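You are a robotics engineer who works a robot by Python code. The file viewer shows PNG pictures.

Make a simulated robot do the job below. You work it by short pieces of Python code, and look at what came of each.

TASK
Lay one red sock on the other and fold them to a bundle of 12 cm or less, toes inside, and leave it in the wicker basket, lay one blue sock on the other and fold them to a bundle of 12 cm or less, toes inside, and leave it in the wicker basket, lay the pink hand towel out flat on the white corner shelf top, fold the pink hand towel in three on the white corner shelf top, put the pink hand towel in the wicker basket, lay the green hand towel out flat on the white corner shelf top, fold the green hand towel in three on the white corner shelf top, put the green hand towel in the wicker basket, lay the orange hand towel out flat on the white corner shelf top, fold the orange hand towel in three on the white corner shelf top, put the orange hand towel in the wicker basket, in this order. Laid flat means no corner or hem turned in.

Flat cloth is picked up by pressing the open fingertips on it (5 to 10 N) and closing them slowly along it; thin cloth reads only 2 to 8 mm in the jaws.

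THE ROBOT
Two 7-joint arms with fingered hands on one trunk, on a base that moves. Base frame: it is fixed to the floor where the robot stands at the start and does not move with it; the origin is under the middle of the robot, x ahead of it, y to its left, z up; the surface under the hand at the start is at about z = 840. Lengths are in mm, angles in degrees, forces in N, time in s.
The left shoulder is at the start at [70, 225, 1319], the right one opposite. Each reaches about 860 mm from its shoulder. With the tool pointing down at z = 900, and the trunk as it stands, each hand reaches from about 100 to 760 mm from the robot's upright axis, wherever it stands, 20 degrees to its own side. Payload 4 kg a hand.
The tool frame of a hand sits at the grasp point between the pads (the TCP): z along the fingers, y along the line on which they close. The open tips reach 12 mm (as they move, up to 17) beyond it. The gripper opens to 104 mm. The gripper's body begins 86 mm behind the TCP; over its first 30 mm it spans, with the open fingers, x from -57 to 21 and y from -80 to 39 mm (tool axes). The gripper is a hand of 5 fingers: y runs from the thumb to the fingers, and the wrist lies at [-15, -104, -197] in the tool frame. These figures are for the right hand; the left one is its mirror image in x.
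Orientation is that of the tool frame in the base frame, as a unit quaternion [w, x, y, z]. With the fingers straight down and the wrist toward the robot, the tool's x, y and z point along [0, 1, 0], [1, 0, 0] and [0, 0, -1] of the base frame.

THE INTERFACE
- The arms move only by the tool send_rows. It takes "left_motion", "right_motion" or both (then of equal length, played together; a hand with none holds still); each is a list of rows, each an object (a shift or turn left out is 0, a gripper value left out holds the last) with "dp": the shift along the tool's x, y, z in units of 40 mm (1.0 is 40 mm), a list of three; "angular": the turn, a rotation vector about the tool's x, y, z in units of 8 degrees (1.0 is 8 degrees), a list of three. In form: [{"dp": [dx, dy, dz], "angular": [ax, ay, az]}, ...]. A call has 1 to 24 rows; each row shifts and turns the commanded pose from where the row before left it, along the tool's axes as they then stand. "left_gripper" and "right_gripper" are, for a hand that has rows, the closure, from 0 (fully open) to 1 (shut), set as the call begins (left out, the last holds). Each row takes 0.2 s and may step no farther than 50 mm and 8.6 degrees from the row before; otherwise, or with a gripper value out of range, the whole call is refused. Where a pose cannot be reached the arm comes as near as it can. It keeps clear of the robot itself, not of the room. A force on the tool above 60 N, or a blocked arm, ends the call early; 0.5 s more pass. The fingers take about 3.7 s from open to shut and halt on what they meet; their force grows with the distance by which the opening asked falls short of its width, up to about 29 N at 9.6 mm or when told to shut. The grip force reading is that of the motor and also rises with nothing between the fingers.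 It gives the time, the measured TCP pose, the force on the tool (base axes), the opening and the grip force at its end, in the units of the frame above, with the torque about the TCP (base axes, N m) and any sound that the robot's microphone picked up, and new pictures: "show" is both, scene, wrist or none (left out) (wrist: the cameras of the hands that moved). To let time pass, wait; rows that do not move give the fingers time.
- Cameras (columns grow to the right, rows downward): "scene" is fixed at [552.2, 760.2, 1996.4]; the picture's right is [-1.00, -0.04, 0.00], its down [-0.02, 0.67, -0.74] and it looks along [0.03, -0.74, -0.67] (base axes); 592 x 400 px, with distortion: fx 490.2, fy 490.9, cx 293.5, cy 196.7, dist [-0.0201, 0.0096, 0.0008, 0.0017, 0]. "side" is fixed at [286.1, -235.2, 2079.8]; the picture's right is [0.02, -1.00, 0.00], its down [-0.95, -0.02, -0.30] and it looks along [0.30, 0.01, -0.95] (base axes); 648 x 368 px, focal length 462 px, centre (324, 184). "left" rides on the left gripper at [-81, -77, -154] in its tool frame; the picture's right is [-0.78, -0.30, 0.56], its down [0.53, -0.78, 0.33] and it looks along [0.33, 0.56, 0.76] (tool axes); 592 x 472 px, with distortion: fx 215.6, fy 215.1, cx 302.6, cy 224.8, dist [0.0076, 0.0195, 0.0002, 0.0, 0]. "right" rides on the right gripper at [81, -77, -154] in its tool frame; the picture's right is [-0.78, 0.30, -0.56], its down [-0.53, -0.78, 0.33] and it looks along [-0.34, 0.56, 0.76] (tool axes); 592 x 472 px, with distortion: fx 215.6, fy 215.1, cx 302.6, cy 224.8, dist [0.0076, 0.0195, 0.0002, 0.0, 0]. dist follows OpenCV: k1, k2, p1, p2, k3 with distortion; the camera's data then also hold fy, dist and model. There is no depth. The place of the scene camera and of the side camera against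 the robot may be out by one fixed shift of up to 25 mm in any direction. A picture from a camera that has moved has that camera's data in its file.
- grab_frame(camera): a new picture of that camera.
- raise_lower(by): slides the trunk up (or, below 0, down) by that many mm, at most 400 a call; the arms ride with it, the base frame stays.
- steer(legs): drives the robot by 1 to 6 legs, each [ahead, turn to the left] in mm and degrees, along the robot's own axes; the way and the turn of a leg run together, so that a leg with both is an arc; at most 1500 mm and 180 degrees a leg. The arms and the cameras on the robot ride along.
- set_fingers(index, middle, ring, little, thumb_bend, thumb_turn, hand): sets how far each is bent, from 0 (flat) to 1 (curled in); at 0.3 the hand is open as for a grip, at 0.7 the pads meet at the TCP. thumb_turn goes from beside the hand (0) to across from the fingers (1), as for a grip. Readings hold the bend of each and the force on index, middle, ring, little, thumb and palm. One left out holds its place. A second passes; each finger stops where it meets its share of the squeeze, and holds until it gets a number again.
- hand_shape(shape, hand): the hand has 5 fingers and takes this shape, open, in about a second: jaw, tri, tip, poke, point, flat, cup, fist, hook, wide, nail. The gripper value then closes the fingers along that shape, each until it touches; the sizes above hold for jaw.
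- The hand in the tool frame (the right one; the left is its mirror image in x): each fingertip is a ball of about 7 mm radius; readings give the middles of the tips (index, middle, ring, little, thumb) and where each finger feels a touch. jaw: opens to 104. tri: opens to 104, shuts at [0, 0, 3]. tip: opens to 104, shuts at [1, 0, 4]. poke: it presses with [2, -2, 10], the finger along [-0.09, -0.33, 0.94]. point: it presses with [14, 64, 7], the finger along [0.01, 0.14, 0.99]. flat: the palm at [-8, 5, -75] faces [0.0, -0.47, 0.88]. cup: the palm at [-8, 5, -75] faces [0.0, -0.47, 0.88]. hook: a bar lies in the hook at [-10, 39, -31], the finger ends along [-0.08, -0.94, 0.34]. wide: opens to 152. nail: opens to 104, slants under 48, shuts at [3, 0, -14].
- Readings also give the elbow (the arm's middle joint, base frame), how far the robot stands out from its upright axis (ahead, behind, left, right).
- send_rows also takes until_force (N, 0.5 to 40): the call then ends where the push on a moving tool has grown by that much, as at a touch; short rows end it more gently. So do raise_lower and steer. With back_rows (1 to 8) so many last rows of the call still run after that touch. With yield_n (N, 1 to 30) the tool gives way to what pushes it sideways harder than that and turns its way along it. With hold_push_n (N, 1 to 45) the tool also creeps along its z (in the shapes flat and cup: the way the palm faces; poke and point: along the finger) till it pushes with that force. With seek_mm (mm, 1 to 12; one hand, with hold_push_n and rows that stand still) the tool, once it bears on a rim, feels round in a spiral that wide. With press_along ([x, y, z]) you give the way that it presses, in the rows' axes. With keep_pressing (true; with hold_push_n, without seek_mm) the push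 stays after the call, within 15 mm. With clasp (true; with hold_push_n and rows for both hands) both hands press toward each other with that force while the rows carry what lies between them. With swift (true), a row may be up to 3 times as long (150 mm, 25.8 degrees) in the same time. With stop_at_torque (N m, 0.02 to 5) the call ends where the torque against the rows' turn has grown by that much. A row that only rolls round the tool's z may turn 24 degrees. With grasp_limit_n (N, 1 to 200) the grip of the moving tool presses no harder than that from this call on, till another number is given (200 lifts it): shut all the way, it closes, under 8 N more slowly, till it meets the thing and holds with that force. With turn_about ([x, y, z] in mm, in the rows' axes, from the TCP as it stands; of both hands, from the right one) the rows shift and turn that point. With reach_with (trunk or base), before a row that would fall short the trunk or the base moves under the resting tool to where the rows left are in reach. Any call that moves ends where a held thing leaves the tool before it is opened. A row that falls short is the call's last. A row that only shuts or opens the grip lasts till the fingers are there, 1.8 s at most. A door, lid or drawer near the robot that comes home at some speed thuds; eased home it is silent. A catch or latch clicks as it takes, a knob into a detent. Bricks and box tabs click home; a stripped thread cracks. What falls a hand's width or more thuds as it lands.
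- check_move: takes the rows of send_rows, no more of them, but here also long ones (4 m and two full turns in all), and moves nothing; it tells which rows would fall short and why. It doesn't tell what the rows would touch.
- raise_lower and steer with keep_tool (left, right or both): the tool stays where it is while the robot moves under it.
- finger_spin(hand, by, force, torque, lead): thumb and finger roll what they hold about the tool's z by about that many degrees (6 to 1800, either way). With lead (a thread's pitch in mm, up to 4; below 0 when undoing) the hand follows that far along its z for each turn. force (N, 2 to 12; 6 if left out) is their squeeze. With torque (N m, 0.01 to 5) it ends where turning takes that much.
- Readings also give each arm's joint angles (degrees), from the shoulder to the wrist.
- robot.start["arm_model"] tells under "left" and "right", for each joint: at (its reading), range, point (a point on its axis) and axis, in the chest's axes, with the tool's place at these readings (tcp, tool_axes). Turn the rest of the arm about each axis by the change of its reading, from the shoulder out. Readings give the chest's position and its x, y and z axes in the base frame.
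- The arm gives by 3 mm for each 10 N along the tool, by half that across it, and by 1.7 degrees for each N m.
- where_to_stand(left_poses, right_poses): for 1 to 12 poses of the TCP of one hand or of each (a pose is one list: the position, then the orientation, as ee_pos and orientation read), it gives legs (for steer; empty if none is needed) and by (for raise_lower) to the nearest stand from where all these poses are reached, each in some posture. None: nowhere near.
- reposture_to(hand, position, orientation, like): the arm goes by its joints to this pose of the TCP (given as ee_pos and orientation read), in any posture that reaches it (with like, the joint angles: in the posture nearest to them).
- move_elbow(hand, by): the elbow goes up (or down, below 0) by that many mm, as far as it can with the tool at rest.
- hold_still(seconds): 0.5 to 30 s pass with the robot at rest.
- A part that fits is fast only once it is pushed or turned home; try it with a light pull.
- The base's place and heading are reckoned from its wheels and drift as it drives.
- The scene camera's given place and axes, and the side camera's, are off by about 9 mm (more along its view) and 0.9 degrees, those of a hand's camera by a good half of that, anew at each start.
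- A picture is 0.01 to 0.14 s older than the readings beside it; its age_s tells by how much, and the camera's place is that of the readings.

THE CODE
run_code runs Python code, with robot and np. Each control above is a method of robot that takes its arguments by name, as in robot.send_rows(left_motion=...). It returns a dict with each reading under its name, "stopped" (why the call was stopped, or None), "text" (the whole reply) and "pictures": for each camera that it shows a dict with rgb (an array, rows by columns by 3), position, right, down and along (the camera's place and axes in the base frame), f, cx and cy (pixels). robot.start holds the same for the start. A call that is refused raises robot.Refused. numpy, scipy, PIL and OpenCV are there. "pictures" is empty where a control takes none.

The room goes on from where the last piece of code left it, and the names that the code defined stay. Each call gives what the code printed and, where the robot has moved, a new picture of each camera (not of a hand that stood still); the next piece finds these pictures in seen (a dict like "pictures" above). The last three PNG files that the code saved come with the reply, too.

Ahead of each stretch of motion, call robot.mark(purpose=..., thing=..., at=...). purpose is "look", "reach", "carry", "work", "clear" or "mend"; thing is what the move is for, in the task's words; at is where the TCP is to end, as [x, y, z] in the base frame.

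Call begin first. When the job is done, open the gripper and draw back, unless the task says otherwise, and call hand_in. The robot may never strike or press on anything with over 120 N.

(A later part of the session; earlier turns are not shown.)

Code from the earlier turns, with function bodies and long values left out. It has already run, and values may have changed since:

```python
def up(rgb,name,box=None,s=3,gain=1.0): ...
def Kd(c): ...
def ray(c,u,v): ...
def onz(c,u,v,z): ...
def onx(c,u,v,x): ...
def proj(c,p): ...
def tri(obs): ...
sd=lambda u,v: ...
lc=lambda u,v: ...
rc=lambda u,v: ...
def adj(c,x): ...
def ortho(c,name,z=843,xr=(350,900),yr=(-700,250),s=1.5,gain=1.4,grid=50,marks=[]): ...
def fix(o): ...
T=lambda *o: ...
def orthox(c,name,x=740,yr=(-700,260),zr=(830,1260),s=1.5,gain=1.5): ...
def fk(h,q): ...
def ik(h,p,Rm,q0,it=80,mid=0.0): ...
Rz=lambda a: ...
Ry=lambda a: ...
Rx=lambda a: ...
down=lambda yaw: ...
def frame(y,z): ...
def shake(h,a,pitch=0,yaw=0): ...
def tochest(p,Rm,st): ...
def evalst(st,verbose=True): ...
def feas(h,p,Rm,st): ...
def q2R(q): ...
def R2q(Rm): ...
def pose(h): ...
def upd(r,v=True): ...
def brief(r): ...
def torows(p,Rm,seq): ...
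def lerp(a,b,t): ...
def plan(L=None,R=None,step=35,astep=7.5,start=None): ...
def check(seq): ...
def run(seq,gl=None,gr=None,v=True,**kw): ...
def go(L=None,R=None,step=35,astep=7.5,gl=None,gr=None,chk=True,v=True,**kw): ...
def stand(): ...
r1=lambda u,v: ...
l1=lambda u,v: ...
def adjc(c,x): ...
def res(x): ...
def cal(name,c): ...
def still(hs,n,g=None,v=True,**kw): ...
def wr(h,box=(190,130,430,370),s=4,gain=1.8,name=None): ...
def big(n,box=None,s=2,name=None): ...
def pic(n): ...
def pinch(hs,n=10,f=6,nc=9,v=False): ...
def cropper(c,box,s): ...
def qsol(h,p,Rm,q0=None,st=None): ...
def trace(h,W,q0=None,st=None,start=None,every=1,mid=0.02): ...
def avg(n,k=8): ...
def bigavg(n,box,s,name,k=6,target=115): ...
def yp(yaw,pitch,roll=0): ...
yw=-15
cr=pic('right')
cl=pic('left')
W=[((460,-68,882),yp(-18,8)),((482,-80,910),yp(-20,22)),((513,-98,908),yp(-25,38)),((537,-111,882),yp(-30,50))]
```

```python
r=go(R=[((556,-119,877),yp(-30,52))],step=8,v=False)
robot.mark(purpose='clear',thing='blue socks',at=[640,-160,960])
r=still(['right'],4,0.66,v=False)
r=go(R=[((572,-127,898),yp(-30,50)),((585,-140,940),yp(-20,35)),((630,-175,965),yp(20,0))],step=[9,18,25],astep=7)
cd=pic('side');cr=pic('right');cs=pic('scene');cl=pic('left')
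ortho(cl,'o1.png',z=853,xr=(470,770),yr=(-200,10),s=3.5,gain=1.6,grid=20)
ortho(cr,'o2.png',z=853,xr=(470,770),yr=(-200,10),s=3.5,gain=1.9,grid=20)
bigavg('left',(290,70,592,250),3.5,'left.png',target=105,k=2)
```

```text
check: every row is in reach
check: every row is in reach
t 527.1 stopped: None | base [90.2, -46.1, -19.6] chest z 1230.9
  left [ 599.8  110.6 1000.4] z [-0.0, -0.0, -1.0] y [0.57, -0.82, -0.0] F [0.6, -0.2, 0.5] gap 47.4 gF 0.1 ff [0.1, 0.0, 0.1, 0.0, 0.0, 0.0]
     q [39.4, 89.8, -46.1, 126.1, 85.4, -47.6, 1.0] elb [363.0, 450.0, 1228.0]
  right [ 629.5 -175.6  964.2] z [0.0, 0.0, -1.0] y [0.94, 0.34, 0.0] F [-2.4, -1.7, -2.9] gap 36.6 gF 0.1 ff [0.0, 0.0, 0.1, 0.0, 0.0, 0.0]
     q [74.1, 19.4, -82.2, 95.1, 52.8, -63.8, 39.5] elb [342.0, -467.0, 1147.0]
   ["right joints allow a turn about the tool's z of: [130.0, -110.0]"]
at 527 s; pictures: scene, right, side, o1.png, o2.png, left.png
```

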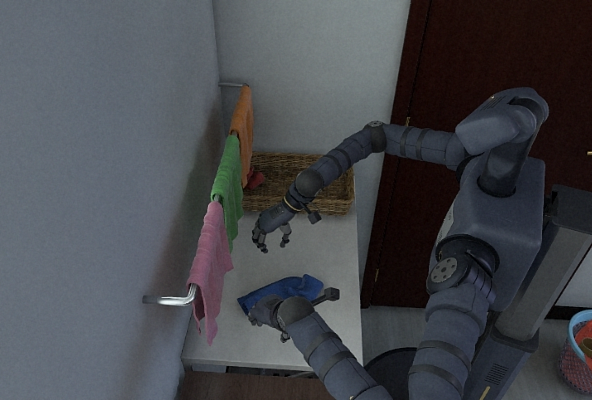

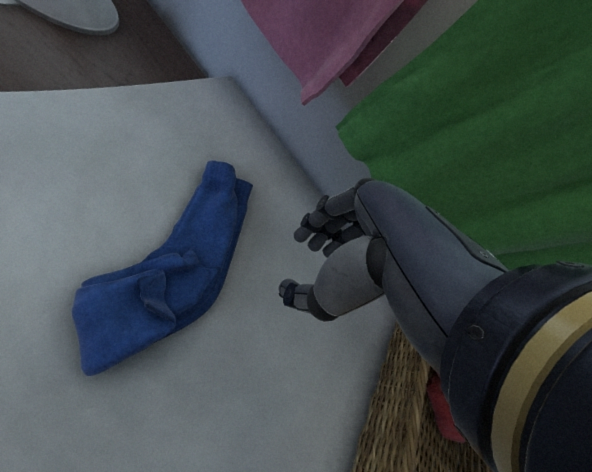

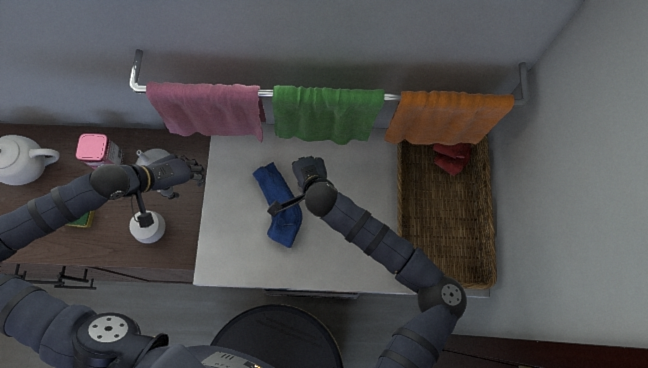

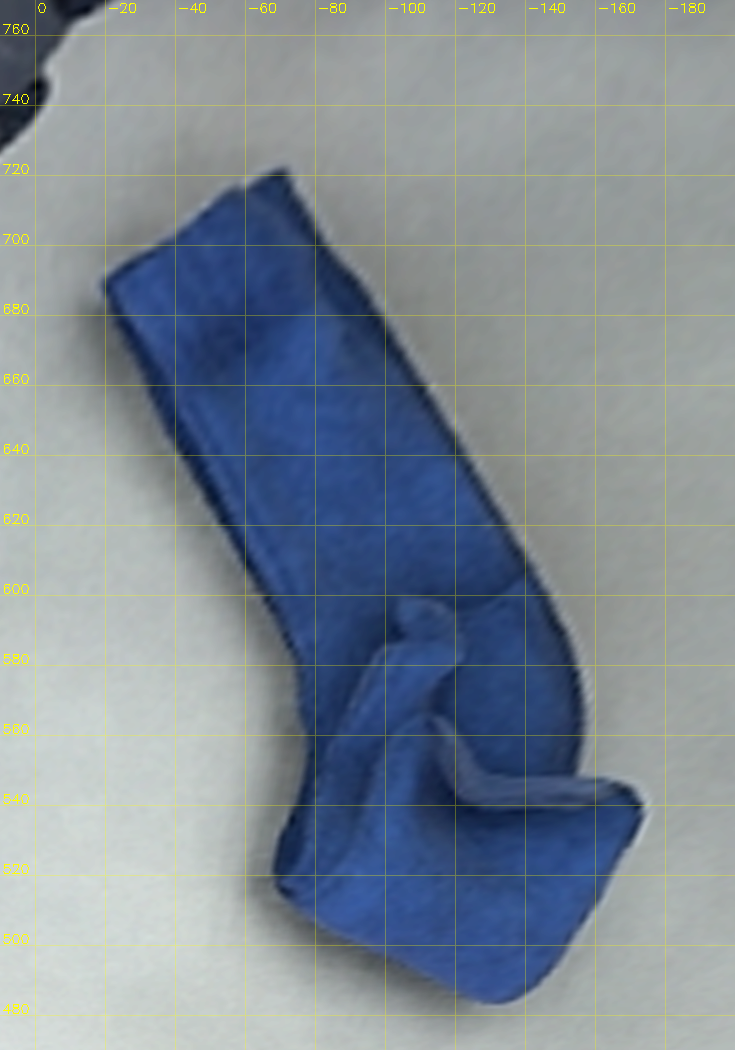

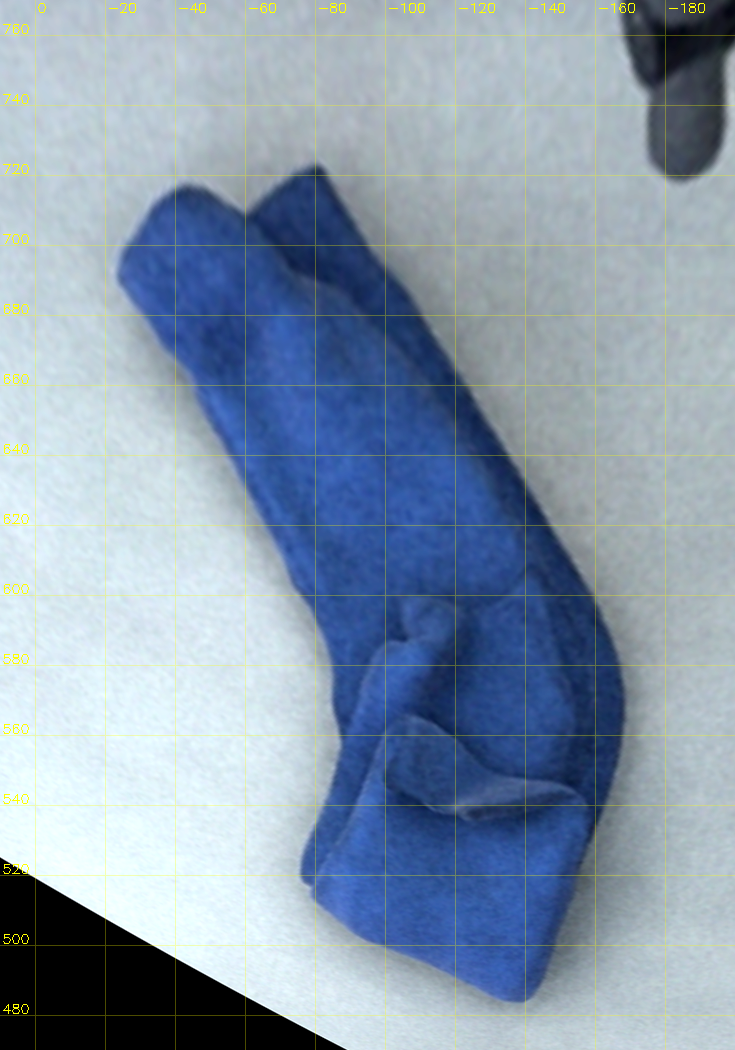

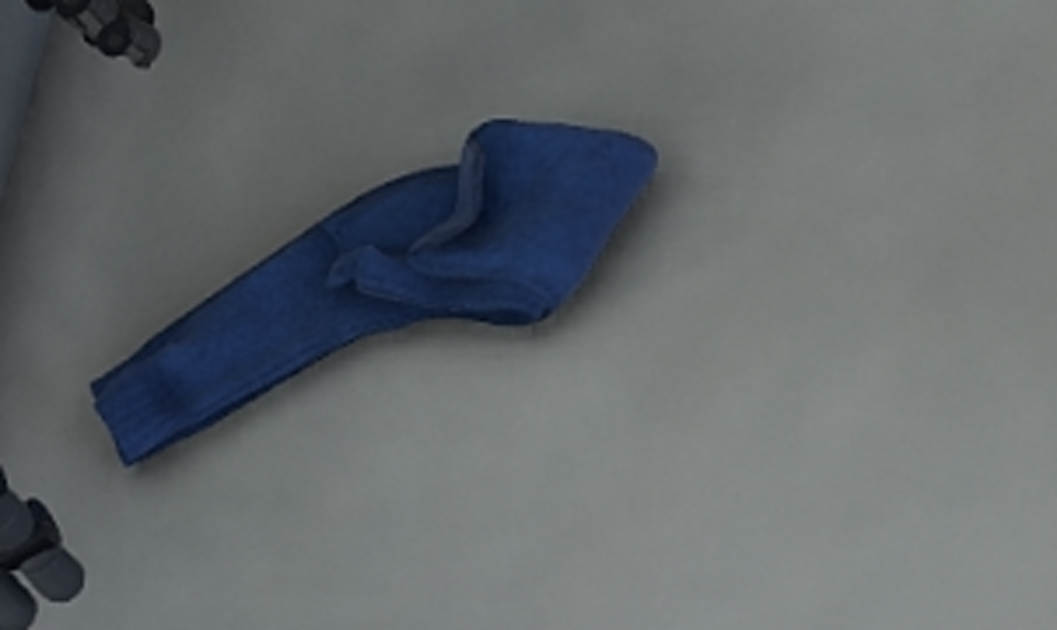

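```python
robot.mark(purpose='work',thing='blue socks',at=[610,-107,883])
W=[((672,-80,915),yp(30,-4)),((680,-62,888),yp(33,0)),((680,-62,868),yp(33,0))]
W2=[((676,-65,885),yp(33,-6)),((655,-78,910),yp(33,-18)),((628,-95,906),yp(33,-32)),((609,-107,884),yp(33,-41))]
trace('right',W+W2)
r=go(R=W,step=[30,16,10],gr=.69,v=False)
r=pinch(['right'],n=8,f=7,nc=9,v=True)
wr('right',(170,150,400,380),4);bigavg('left',(290,70,592,250),3.5,'left.png',target=105,k=2)
```

```text
[672 -80 915] [ 66   3 -80  76  48 -54  26] err 0 elb [ 368 -381 1101] wr [ 578 -152 1104] cam [ 556  -54 1063]
[680 -62 888] [ 63  -4 -77  65  51 -55  16] err 0 elb [ 373 -343 1089] wr [ 601 -131 1085] cam [ 571  -36 1042]
[680 -62 868] [ 60  -4 -75  63  48 -54  14] err 0 elb [ 366 -335 1074] wr [ 601 -131 1065] cam [ 571  -36 1022]
[676 -65 885] [ 58   0 -73  72  43 -52  17] err 0 elb [ 354 -358 1061] wr [ 580 -145 1070] cam [ 554  -48 1030]
[655 -78 910] [ 51   9 -70  88  33 -46  22] err 0 elb [ 315 -401 1031] wr [ 529 -178 1065] cam [ 510  -76 1033]
[628 -95 906] [ 38  17 -65  97  19 -32  24] err 0 elb [ 249 -424  985] wr [ 475 -212 1018] cam [ 461 -107  996]
[ 609 -107  884] [ 28  20 -60  98  12 -18  22] err 0 elb [ 197 -423  956] wr [ 443 -233  964] cam [ 431 -126  950]
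check: every row is in reach
pressed [([680.1, -61.2, 854.7], [-1.0, -1.0, 5.8])]
t 534.4 stopped: None | base [90.2, -46.1, -19.6] chest z 1231.0
  left [ 599.2  110.9 1000.6] z [-0.0, -0.0, -1.0] y [0.57, -0.82, 0.0] F [1.1, 0.0, 1.6] gap 47.4 gF 0.0 ff [0.1, 0.0, 0.0, 0.1, 0.1, 0.1]
     q [39.4, 89.8, -46.1, 126.1, 85.4, -47.6, 1.0] elb [363.0, 450.0, 1228.0]
  right [679.3 -60.1 854.4] z [0.0, 0.0, -1.0] y [0.84, 0.55, 0.0] F [-1.9, 1.0, 7.0] gap 5.6 gF 28.7 ff [0.0, 0.1, 0.0, 0.0, 0.0, 0.0]
     q [66.0, -3.2, -87.3, 62.6, 55.6, -46.9, 18.9] elb [379.0, -343.0, 1099.0]
   ["right joints allow a turn about the tool's z of: [60.0, -50.0]"]
shut [([1.3, 12.2, 4.6], [-10.5, 8.7, 2.8], [-0.9, -1.7, -1.4])]
at 534 s; pictures: scene, right, side, right.png, left.png
```

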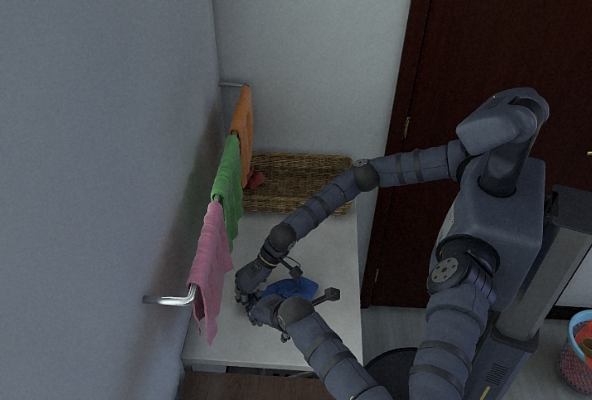

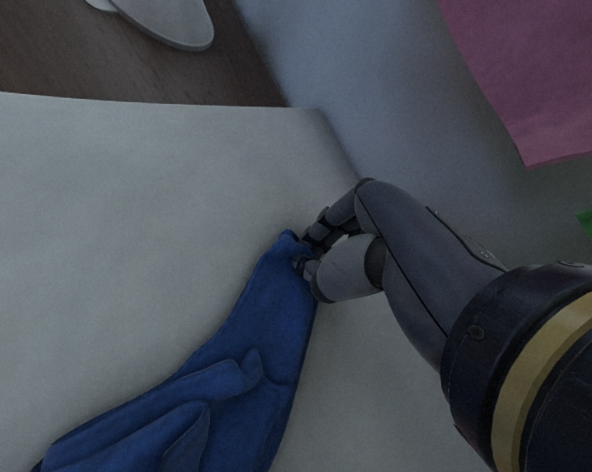

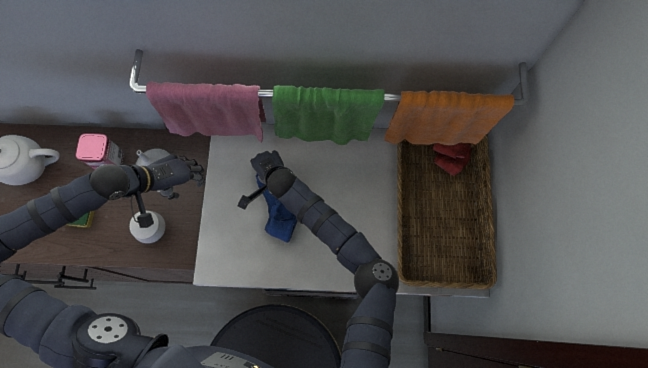

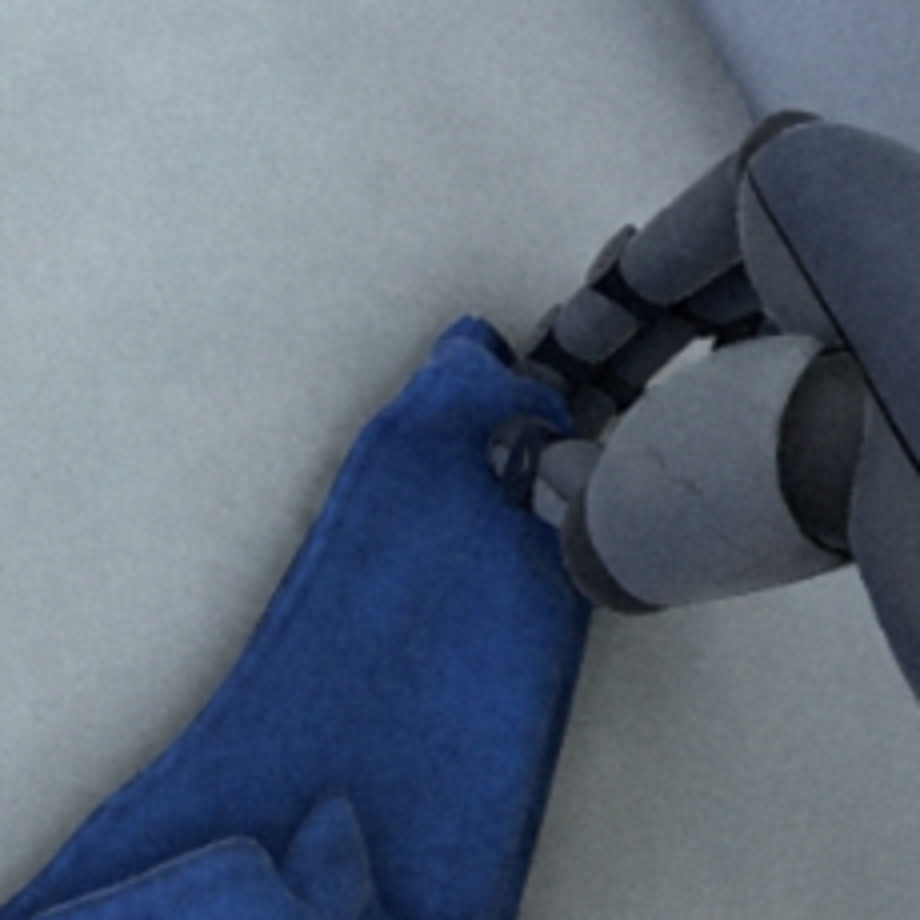

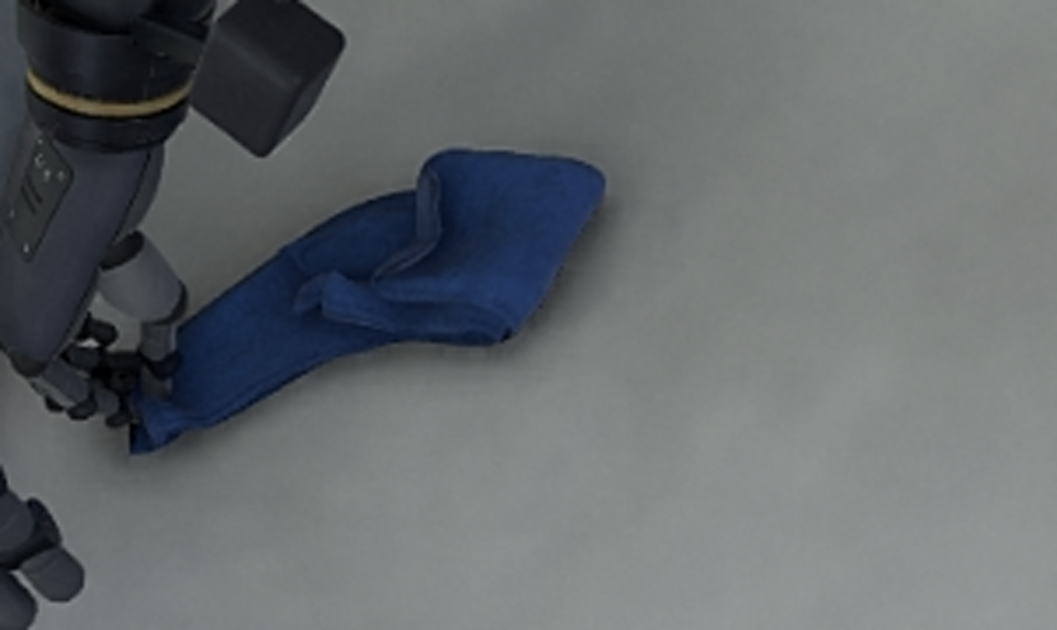

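```python
W2=[((677,-62,885),yp(33,-6)),((657,-74,910),yp(33,-18)),((632,-89,905),yp(33,-32)),((612,-101,883),yp(33,-41))]
r=go(R=W2,step=12,astep=6)
wr('right',(130,150,400,420),3.5);bigavg('left',(290,70,592,250),3.5,'left.png',target=105,k=2)
```

```text
check: every row is in reach
t 537.3 stopped: None | base [90.2, -46.1, -19.6] chest z 1230.9
  left [ 599.9  110.7 1000.3] z [-0.0, -0.0, -1.0] y [0.57, -0.82, -0.0] F [1.1, -0.4, 0.3] gap 47.4 gF 0.1 ff [0.0, 0.1, 0.0, 0.1, 0.1, 0.0]
     q [39.4, 89.8, -46.1, 126.1, 85.4, -47.6, 1.0] elb [363.0, 450.0, 1228.0]
  right [ 611.8 -102.7  879.6] z [0.54, 0.36, -0.76] y [0.64, 0.41, 0.65] F [-1.7, -1.6, -2.4] gap 0.0 gF 29.4 ff [0.1, 0.1, 0.0, 0.0, 0.0, 0.0]
     q [33.5, 21.9, -68.3, 96.8, -2.4, -17.1, 42.7] elb [217.0, -438.0, 974.0]
   ["right joints allow a turn about the tool's z of: [50.0, -180.0]"]
at 537 s; pictures: scene, right, side, right.png, left.png
```

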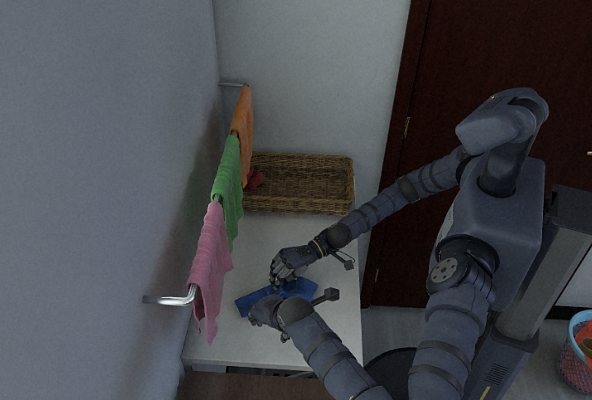

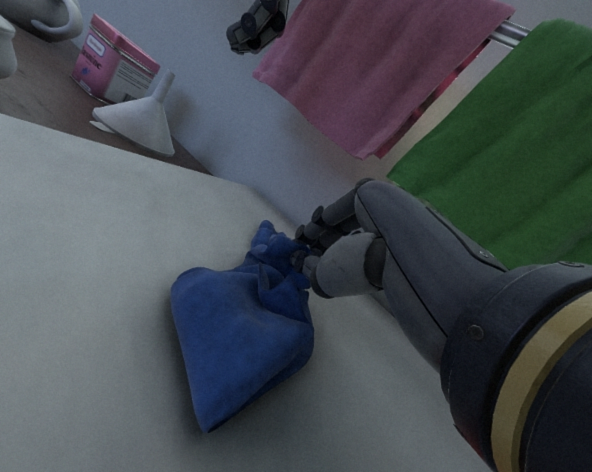

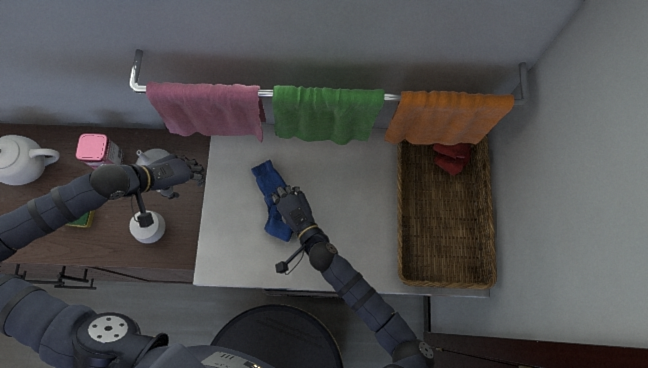

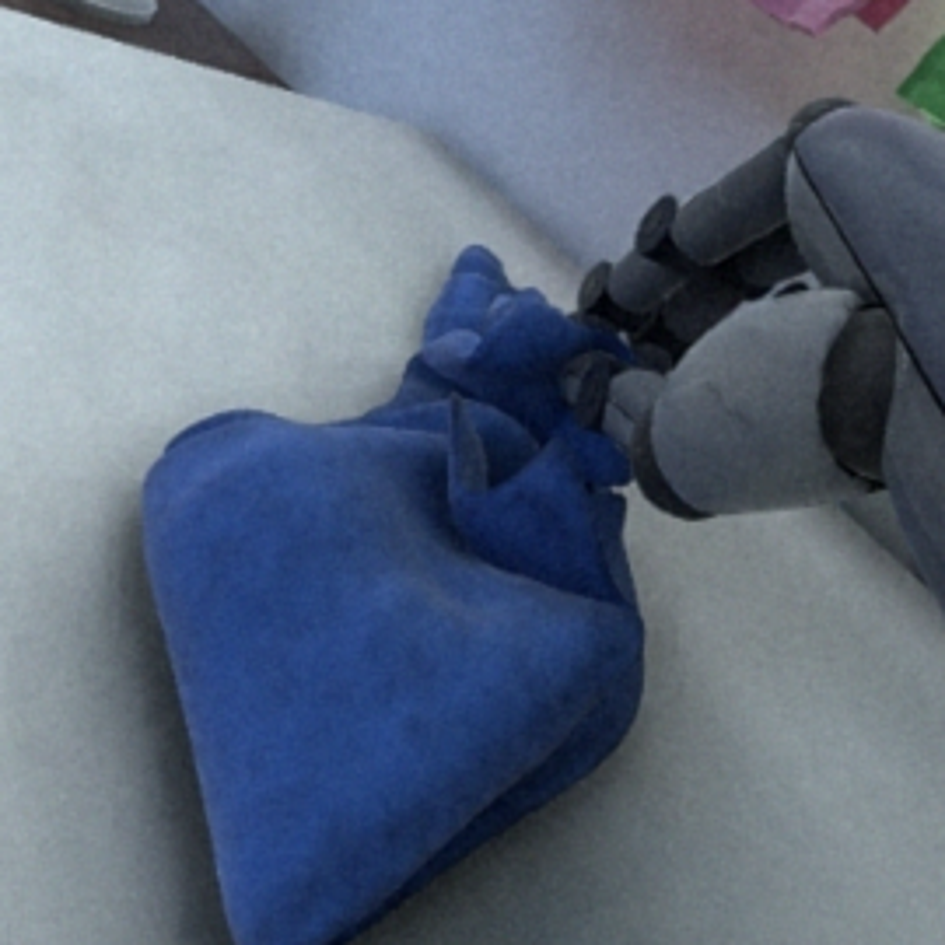

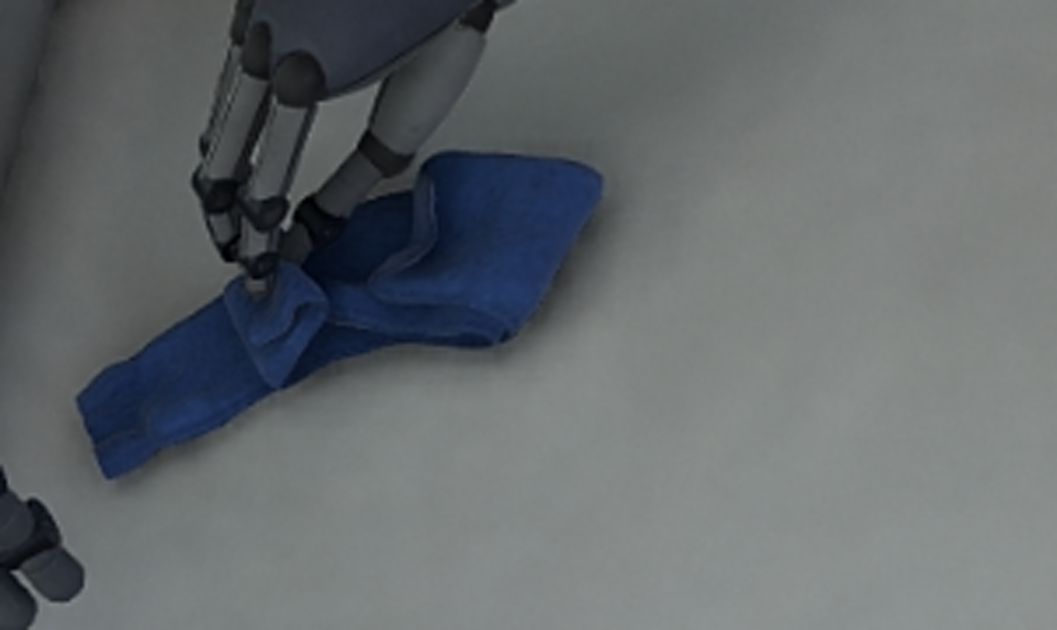

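```python
import inspect
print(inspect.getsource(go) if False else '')
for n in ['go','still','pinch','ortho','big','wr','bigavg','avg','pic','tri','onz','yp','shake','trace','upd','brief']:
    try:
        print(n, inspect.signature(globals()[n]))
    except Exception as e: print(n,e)
print(pose('right'),pose('left'))
bigavg('side',(250,20,420,150),6,'a.png',4)
bigavg('left',(150,100,450,340),3,'b.png',3)
bigavg('scene',(200,120,380,260),5,'c.png',4)
```

```text
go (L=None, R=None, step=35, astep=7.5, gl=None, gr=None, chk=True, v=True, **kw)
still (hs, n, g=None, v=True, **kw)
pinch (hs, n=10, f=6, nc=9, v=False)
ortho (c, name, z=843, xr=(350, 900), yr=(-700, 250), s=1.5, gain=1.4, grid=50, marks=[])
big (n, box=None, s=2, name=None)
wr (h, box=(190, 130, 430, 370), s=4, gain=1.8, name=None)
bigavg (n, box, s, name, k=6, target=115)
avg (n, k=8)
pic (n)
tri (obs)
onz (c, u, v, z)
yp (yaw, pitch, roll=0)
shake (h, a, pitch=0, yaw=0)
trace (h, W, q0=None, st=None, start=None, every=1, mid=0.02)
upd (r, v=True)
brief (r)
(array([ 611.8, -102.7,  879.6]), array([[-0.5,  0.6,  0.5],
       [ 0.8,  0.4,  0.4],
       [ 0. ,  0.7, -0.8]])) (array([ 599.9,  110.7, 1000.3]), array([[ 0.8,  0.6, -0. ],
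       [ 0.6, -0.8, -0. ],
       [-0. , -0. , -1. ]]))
at 537 s; pictures: a.png, b.png, c.png
```

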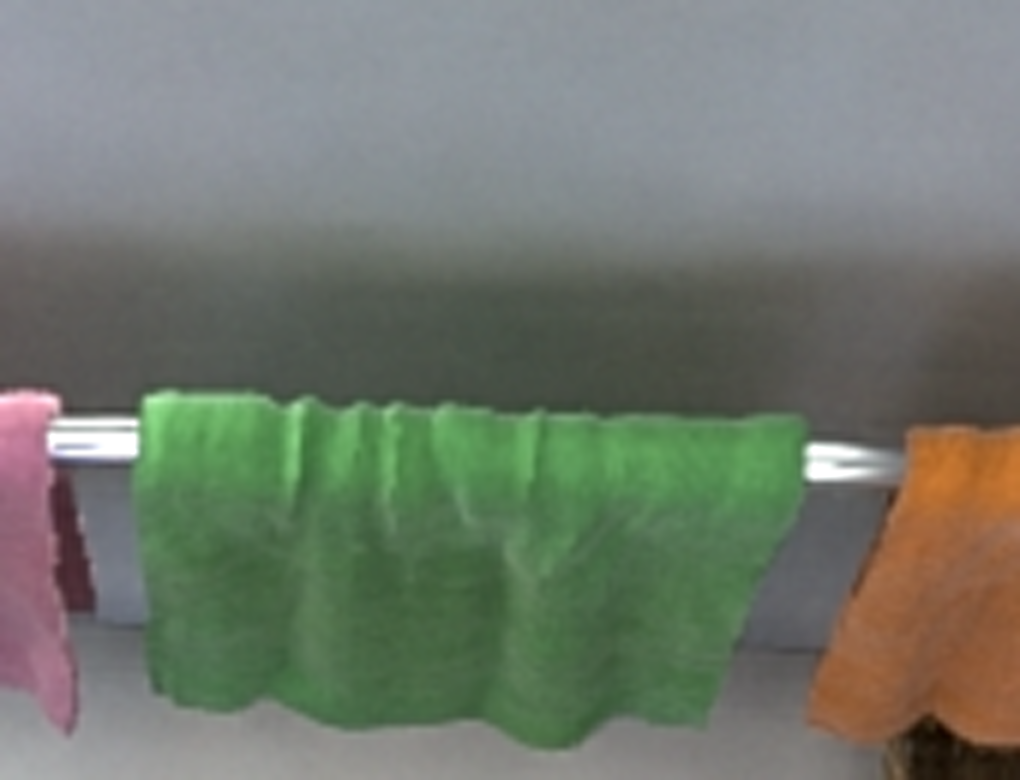

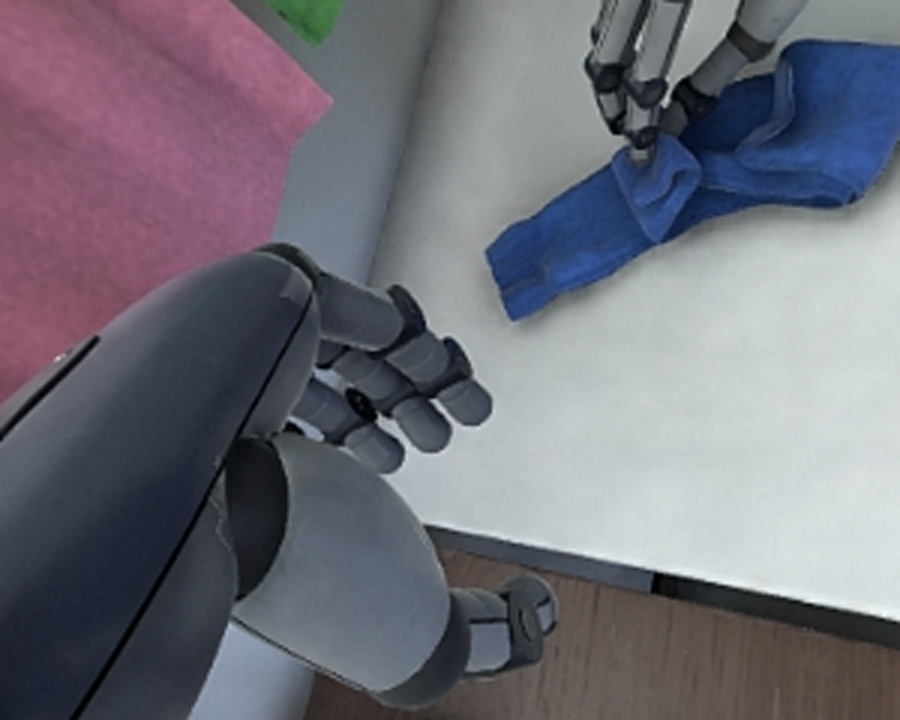

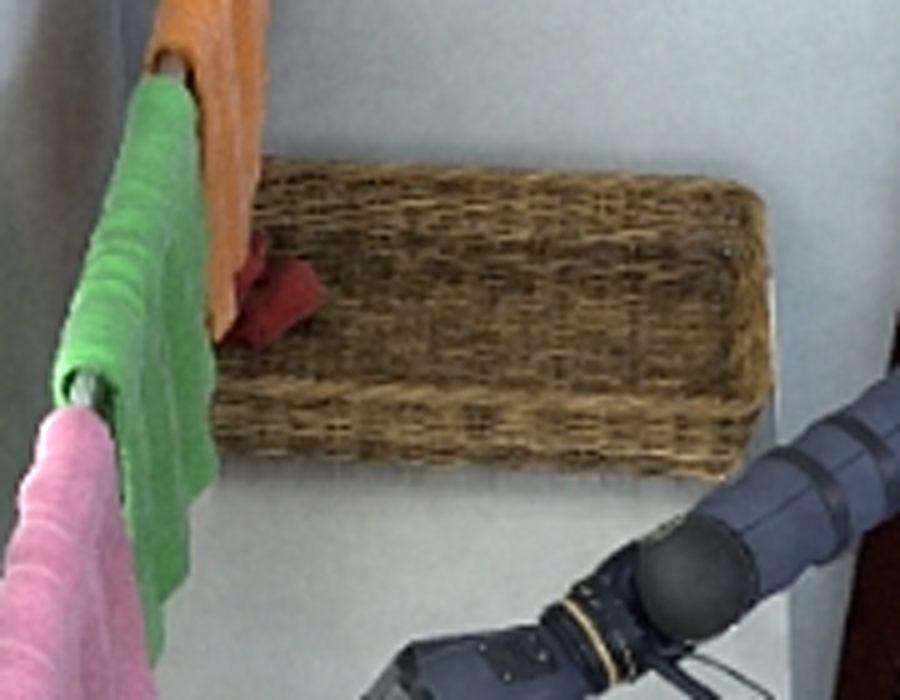

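```python
bigavg('left',(290,100,470,230),6,'b.png',4)
bigavg('right',(190,130,430,370),4,'a.png',4)
bigavg('scene',(200,240,380,380),5,'c.png',4)
```

```text
at 537 s; pictures: b.png, a.png, c.png
```

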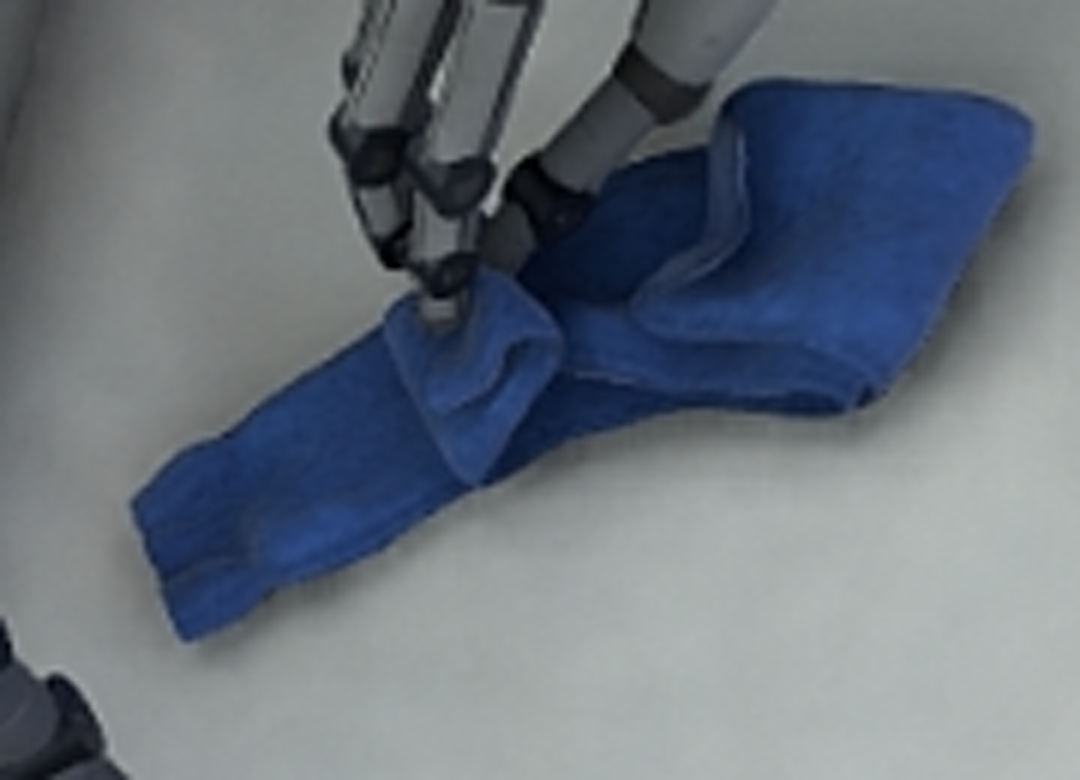

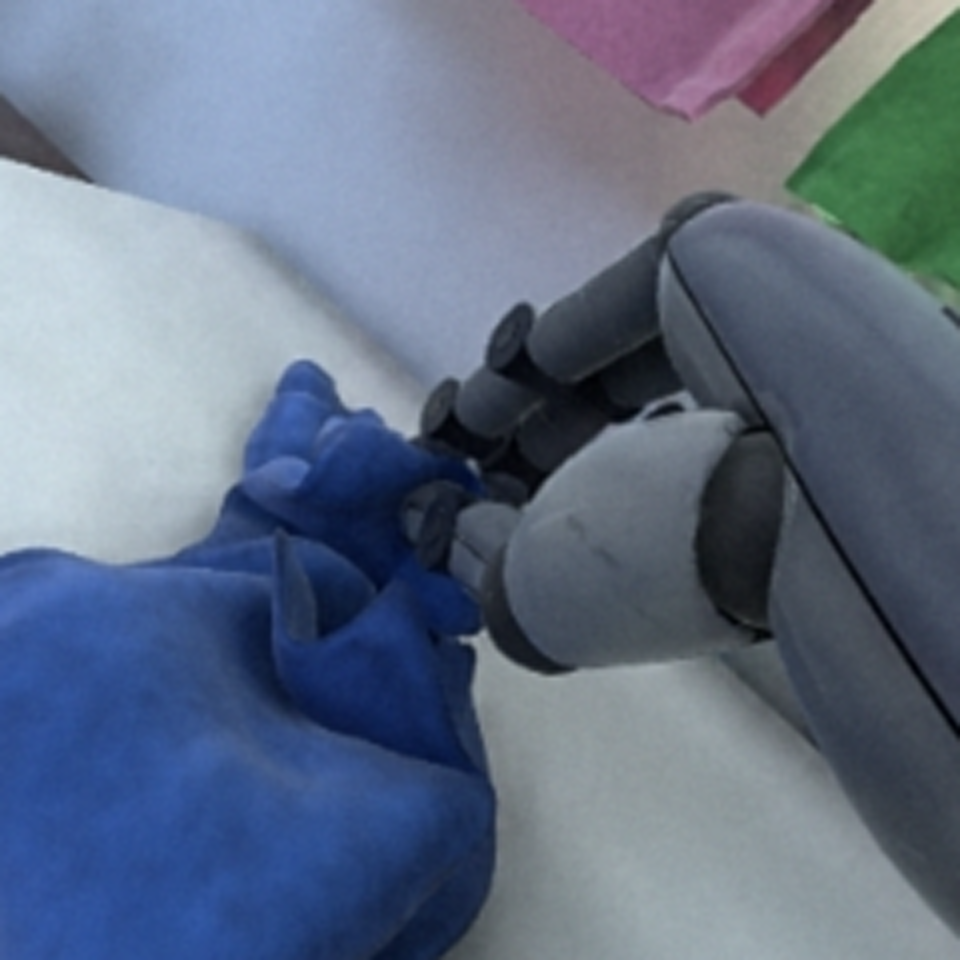

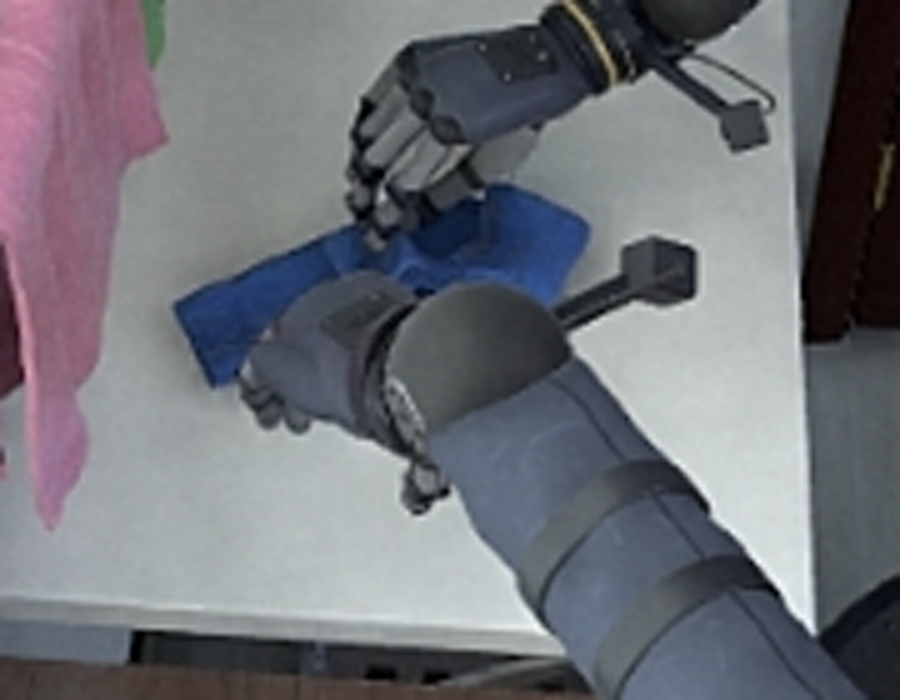

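```python
c=pic('left')
for u,v in [(133,503),(187,640),(385,330),(470,485),(1030,120),(885,395),(735,90)]:
    print(onz(c,290+u/6,100+v/6,846))
robot.mark(purpose='clear',thing='blue socks',at=[590,-117,925])
p,Rm=pose('right')
still(['right'],5,0.68)
d=np.array([np.cos(np.radians(33)),np.sin(np.radians(33)),0])
go(R=[(p-14*d+[0,0,22],Rm),(p-10*d+[0,0,50],yp(33,-25))],step=14,gr=0.68)
bigavg('left',(290,100,470,230),6,'b.png',4)
bigavg('right',(190,130,430,370),4,'a.png',4)
```

```text
[732.6 -65.6 846. ]
[701.8 -15.1 846. ]
[ 652.6 -113.9  846. ]
[620.1 -57.  846. ]
[ 499.3 -135.2  846. ]
[524.7 -67.3 846. ]
[ 561.8 -168.3  846. ]
t 539.1 stopped: None | base [90.2, -46.1, -19.6] chest z 1230.9
  left [ 600.   110.8 1000.2] z [-0.0, -0.0, -1.0] y [0.57, -0.82, -0.0] F [1.2, -0.4, 0.3] gap 47.4 gF 0.1 ff [0.0, 0.0, 0.1, 0.0, 0.0, 0.0]
     q [39.4, 89.8, -46.1, 126.1, 85.4, -47.6, 1.0] elb [363.0, 450.0, 1228.0]
  right [ 612.3 -102.5  879.5] z [0.54, 0.36, -0.76] y [0.64, 0.41, 0.65] F [-1.7, -1.9, -1.9] gap 34.5 gF 0.1 ff [0.0, 0.0, 0.0, 0.0, 0.0, 0.1]
     q [33.6, 21.8, -68.3, 96.7, -2.4, -17.1, 42.7] elb [217.0, -438.0, 974.0]
   ["right joints allow a turn about the tool's z of: [50.0, -180.0]"]
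check: every row is in reach
t 540.5 stopped: None | base [90.2, -46.1, -19.6] chest z 1230.8
  left [ 600.2  111.  1000. ] z [-0.0, -0.0, -1.0] y [0.57, -0.82, -0.0] F [1.6, 0.2, 0.4] gap 47.4 gF 0.0 ff [0.0, 0.0, 0.0, 0.1, 0.0, 0.0]
     q [39.4, 89.8, -46.1, 126.1, 85.4, -47.6, 1.0] elb [363.0, 450.0, 1228.0]
  right [ 603.5 -107.7  929.4] z [0.36, 0.23, -0.91] y [0.76, 0.49, 0.42] F [-2.1, -2.0, -3.4] gap 34.5 gF 0.1 ff [0.1, 0.1, 0.1, 0.0, 0.0, 0.1]
     q [53.4, 23.6, -78.2, 105.9, 21.7, -40.6, 40.4] elb [282.0, -470.0, 1049.0]
   ["right joints allow a turn about the tool's z of: [90.0, -30.0]"]
at 541 s; pictures: scene, right, side, b.png, a.png
```

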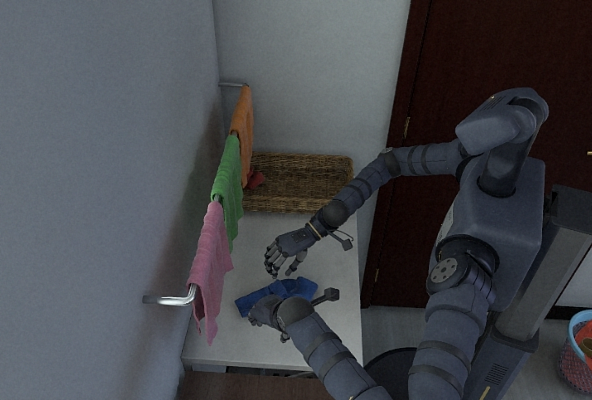

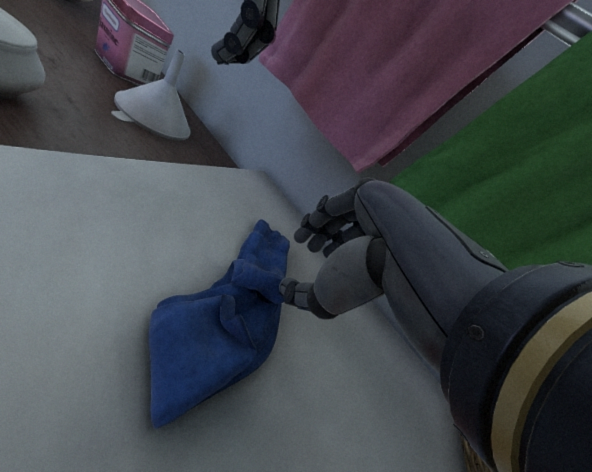

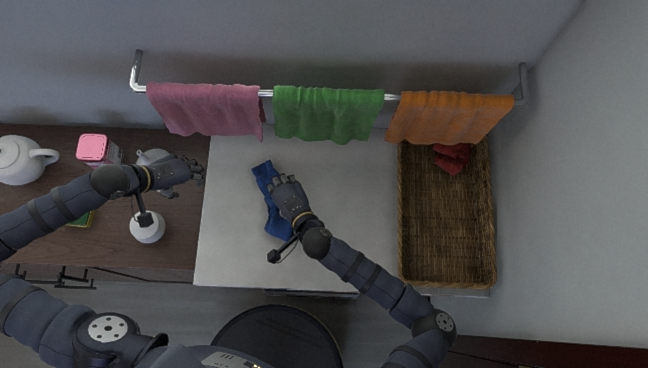

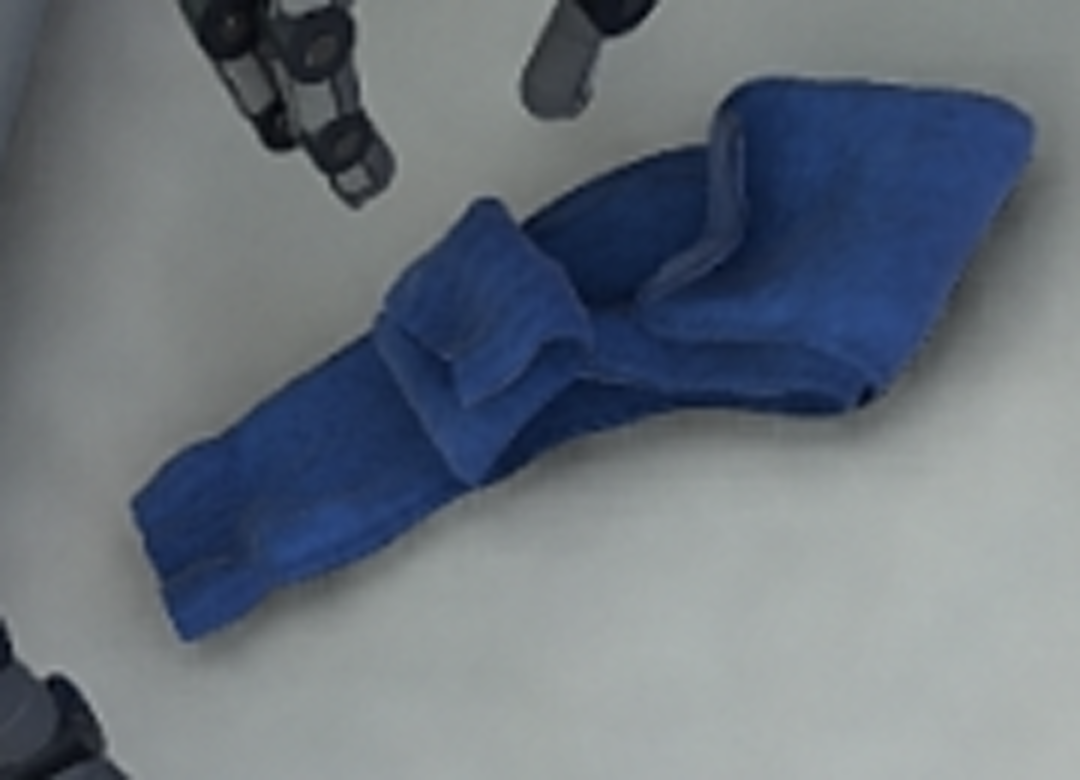

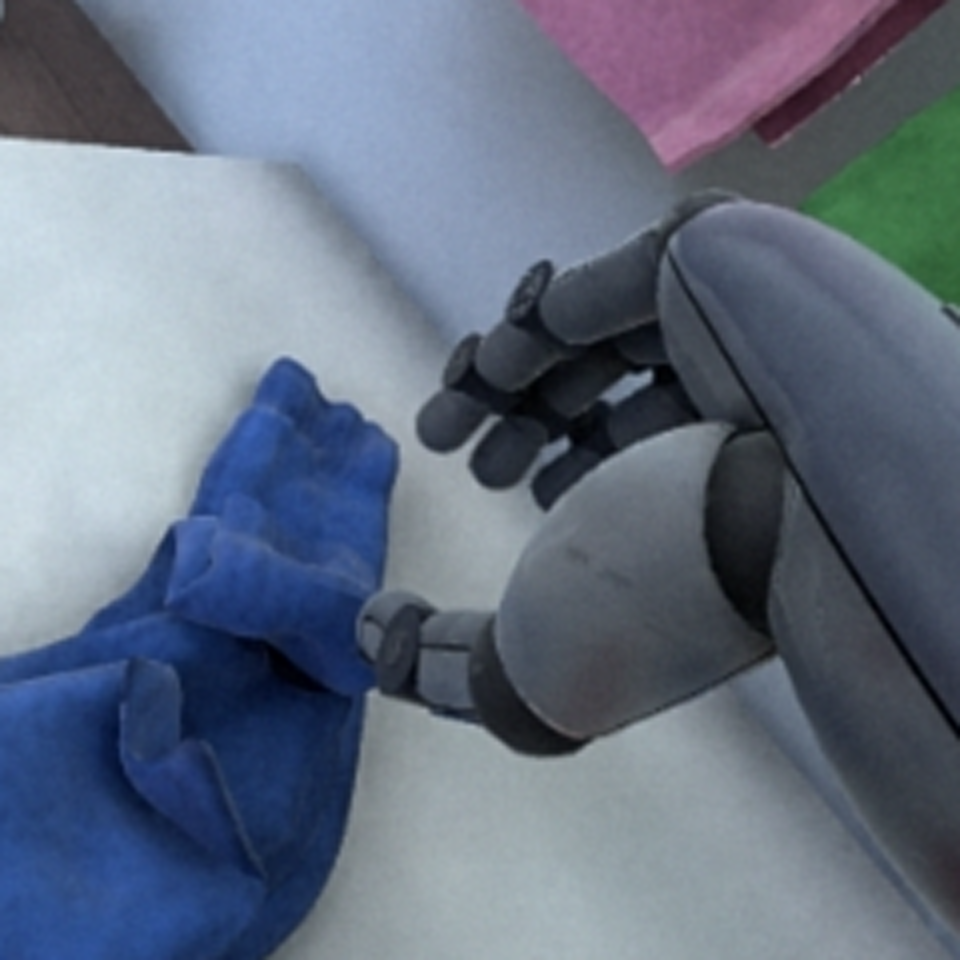

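```python
robot.mark(purpose='reach',thing='blue socks',at=[693,-54,855])
P=np.array([693,-54,868.])
go(R=[((660,-74,915),yp(33,-8)),(P+[0,0,14],down(33)),(P,down(33))],step=[30,25,12],gr=0.66)
bigavg('left',(290,100,470,230),6,'b.png',3)
bigavg('right',(190,130,430,370),4,'a.png',3)
```

```text
check: every row is in reach
t 542.7 stopped: None | base [90.2, -46.1, -19.6] chest z 1231.0
  left [ 600.1  111.1 1000.1] z [-0.0, -0.0, -1.0] y [0.57, -0.82, 0.0] F [0.8, 1.1, -0.7] gap 47.4 gF 0.0 ff [0.0, 0.1, 0.0, 0.1, 0.0, 0.0]
     q [39.4, 89.8, -46.1, 126.1, 85.4, -47.6, 1.0] elb [363.0, 450.0, 1228.0]
  right [693.2 -53.8 868.1] z [-0.0, -0.0, -1.0] y [0.84, 0.55, -0.0] F [-3.4, -1.9, 1.2] gap 35.9 gF 0.0 ff [0.0, 0.0, 0.0, 0.1, 0.0, 0.1]
     q [67.4, -5.7, -85.8, 58.9, 57.4, -47.9, 16.7] elb [385.0, -330.0, 1107.0]
   ["right joints allow a turn about the tool's z of: [50.0, -40.0]"]
at 543 s; pictures: scene, right, side, b.png, a.png
```

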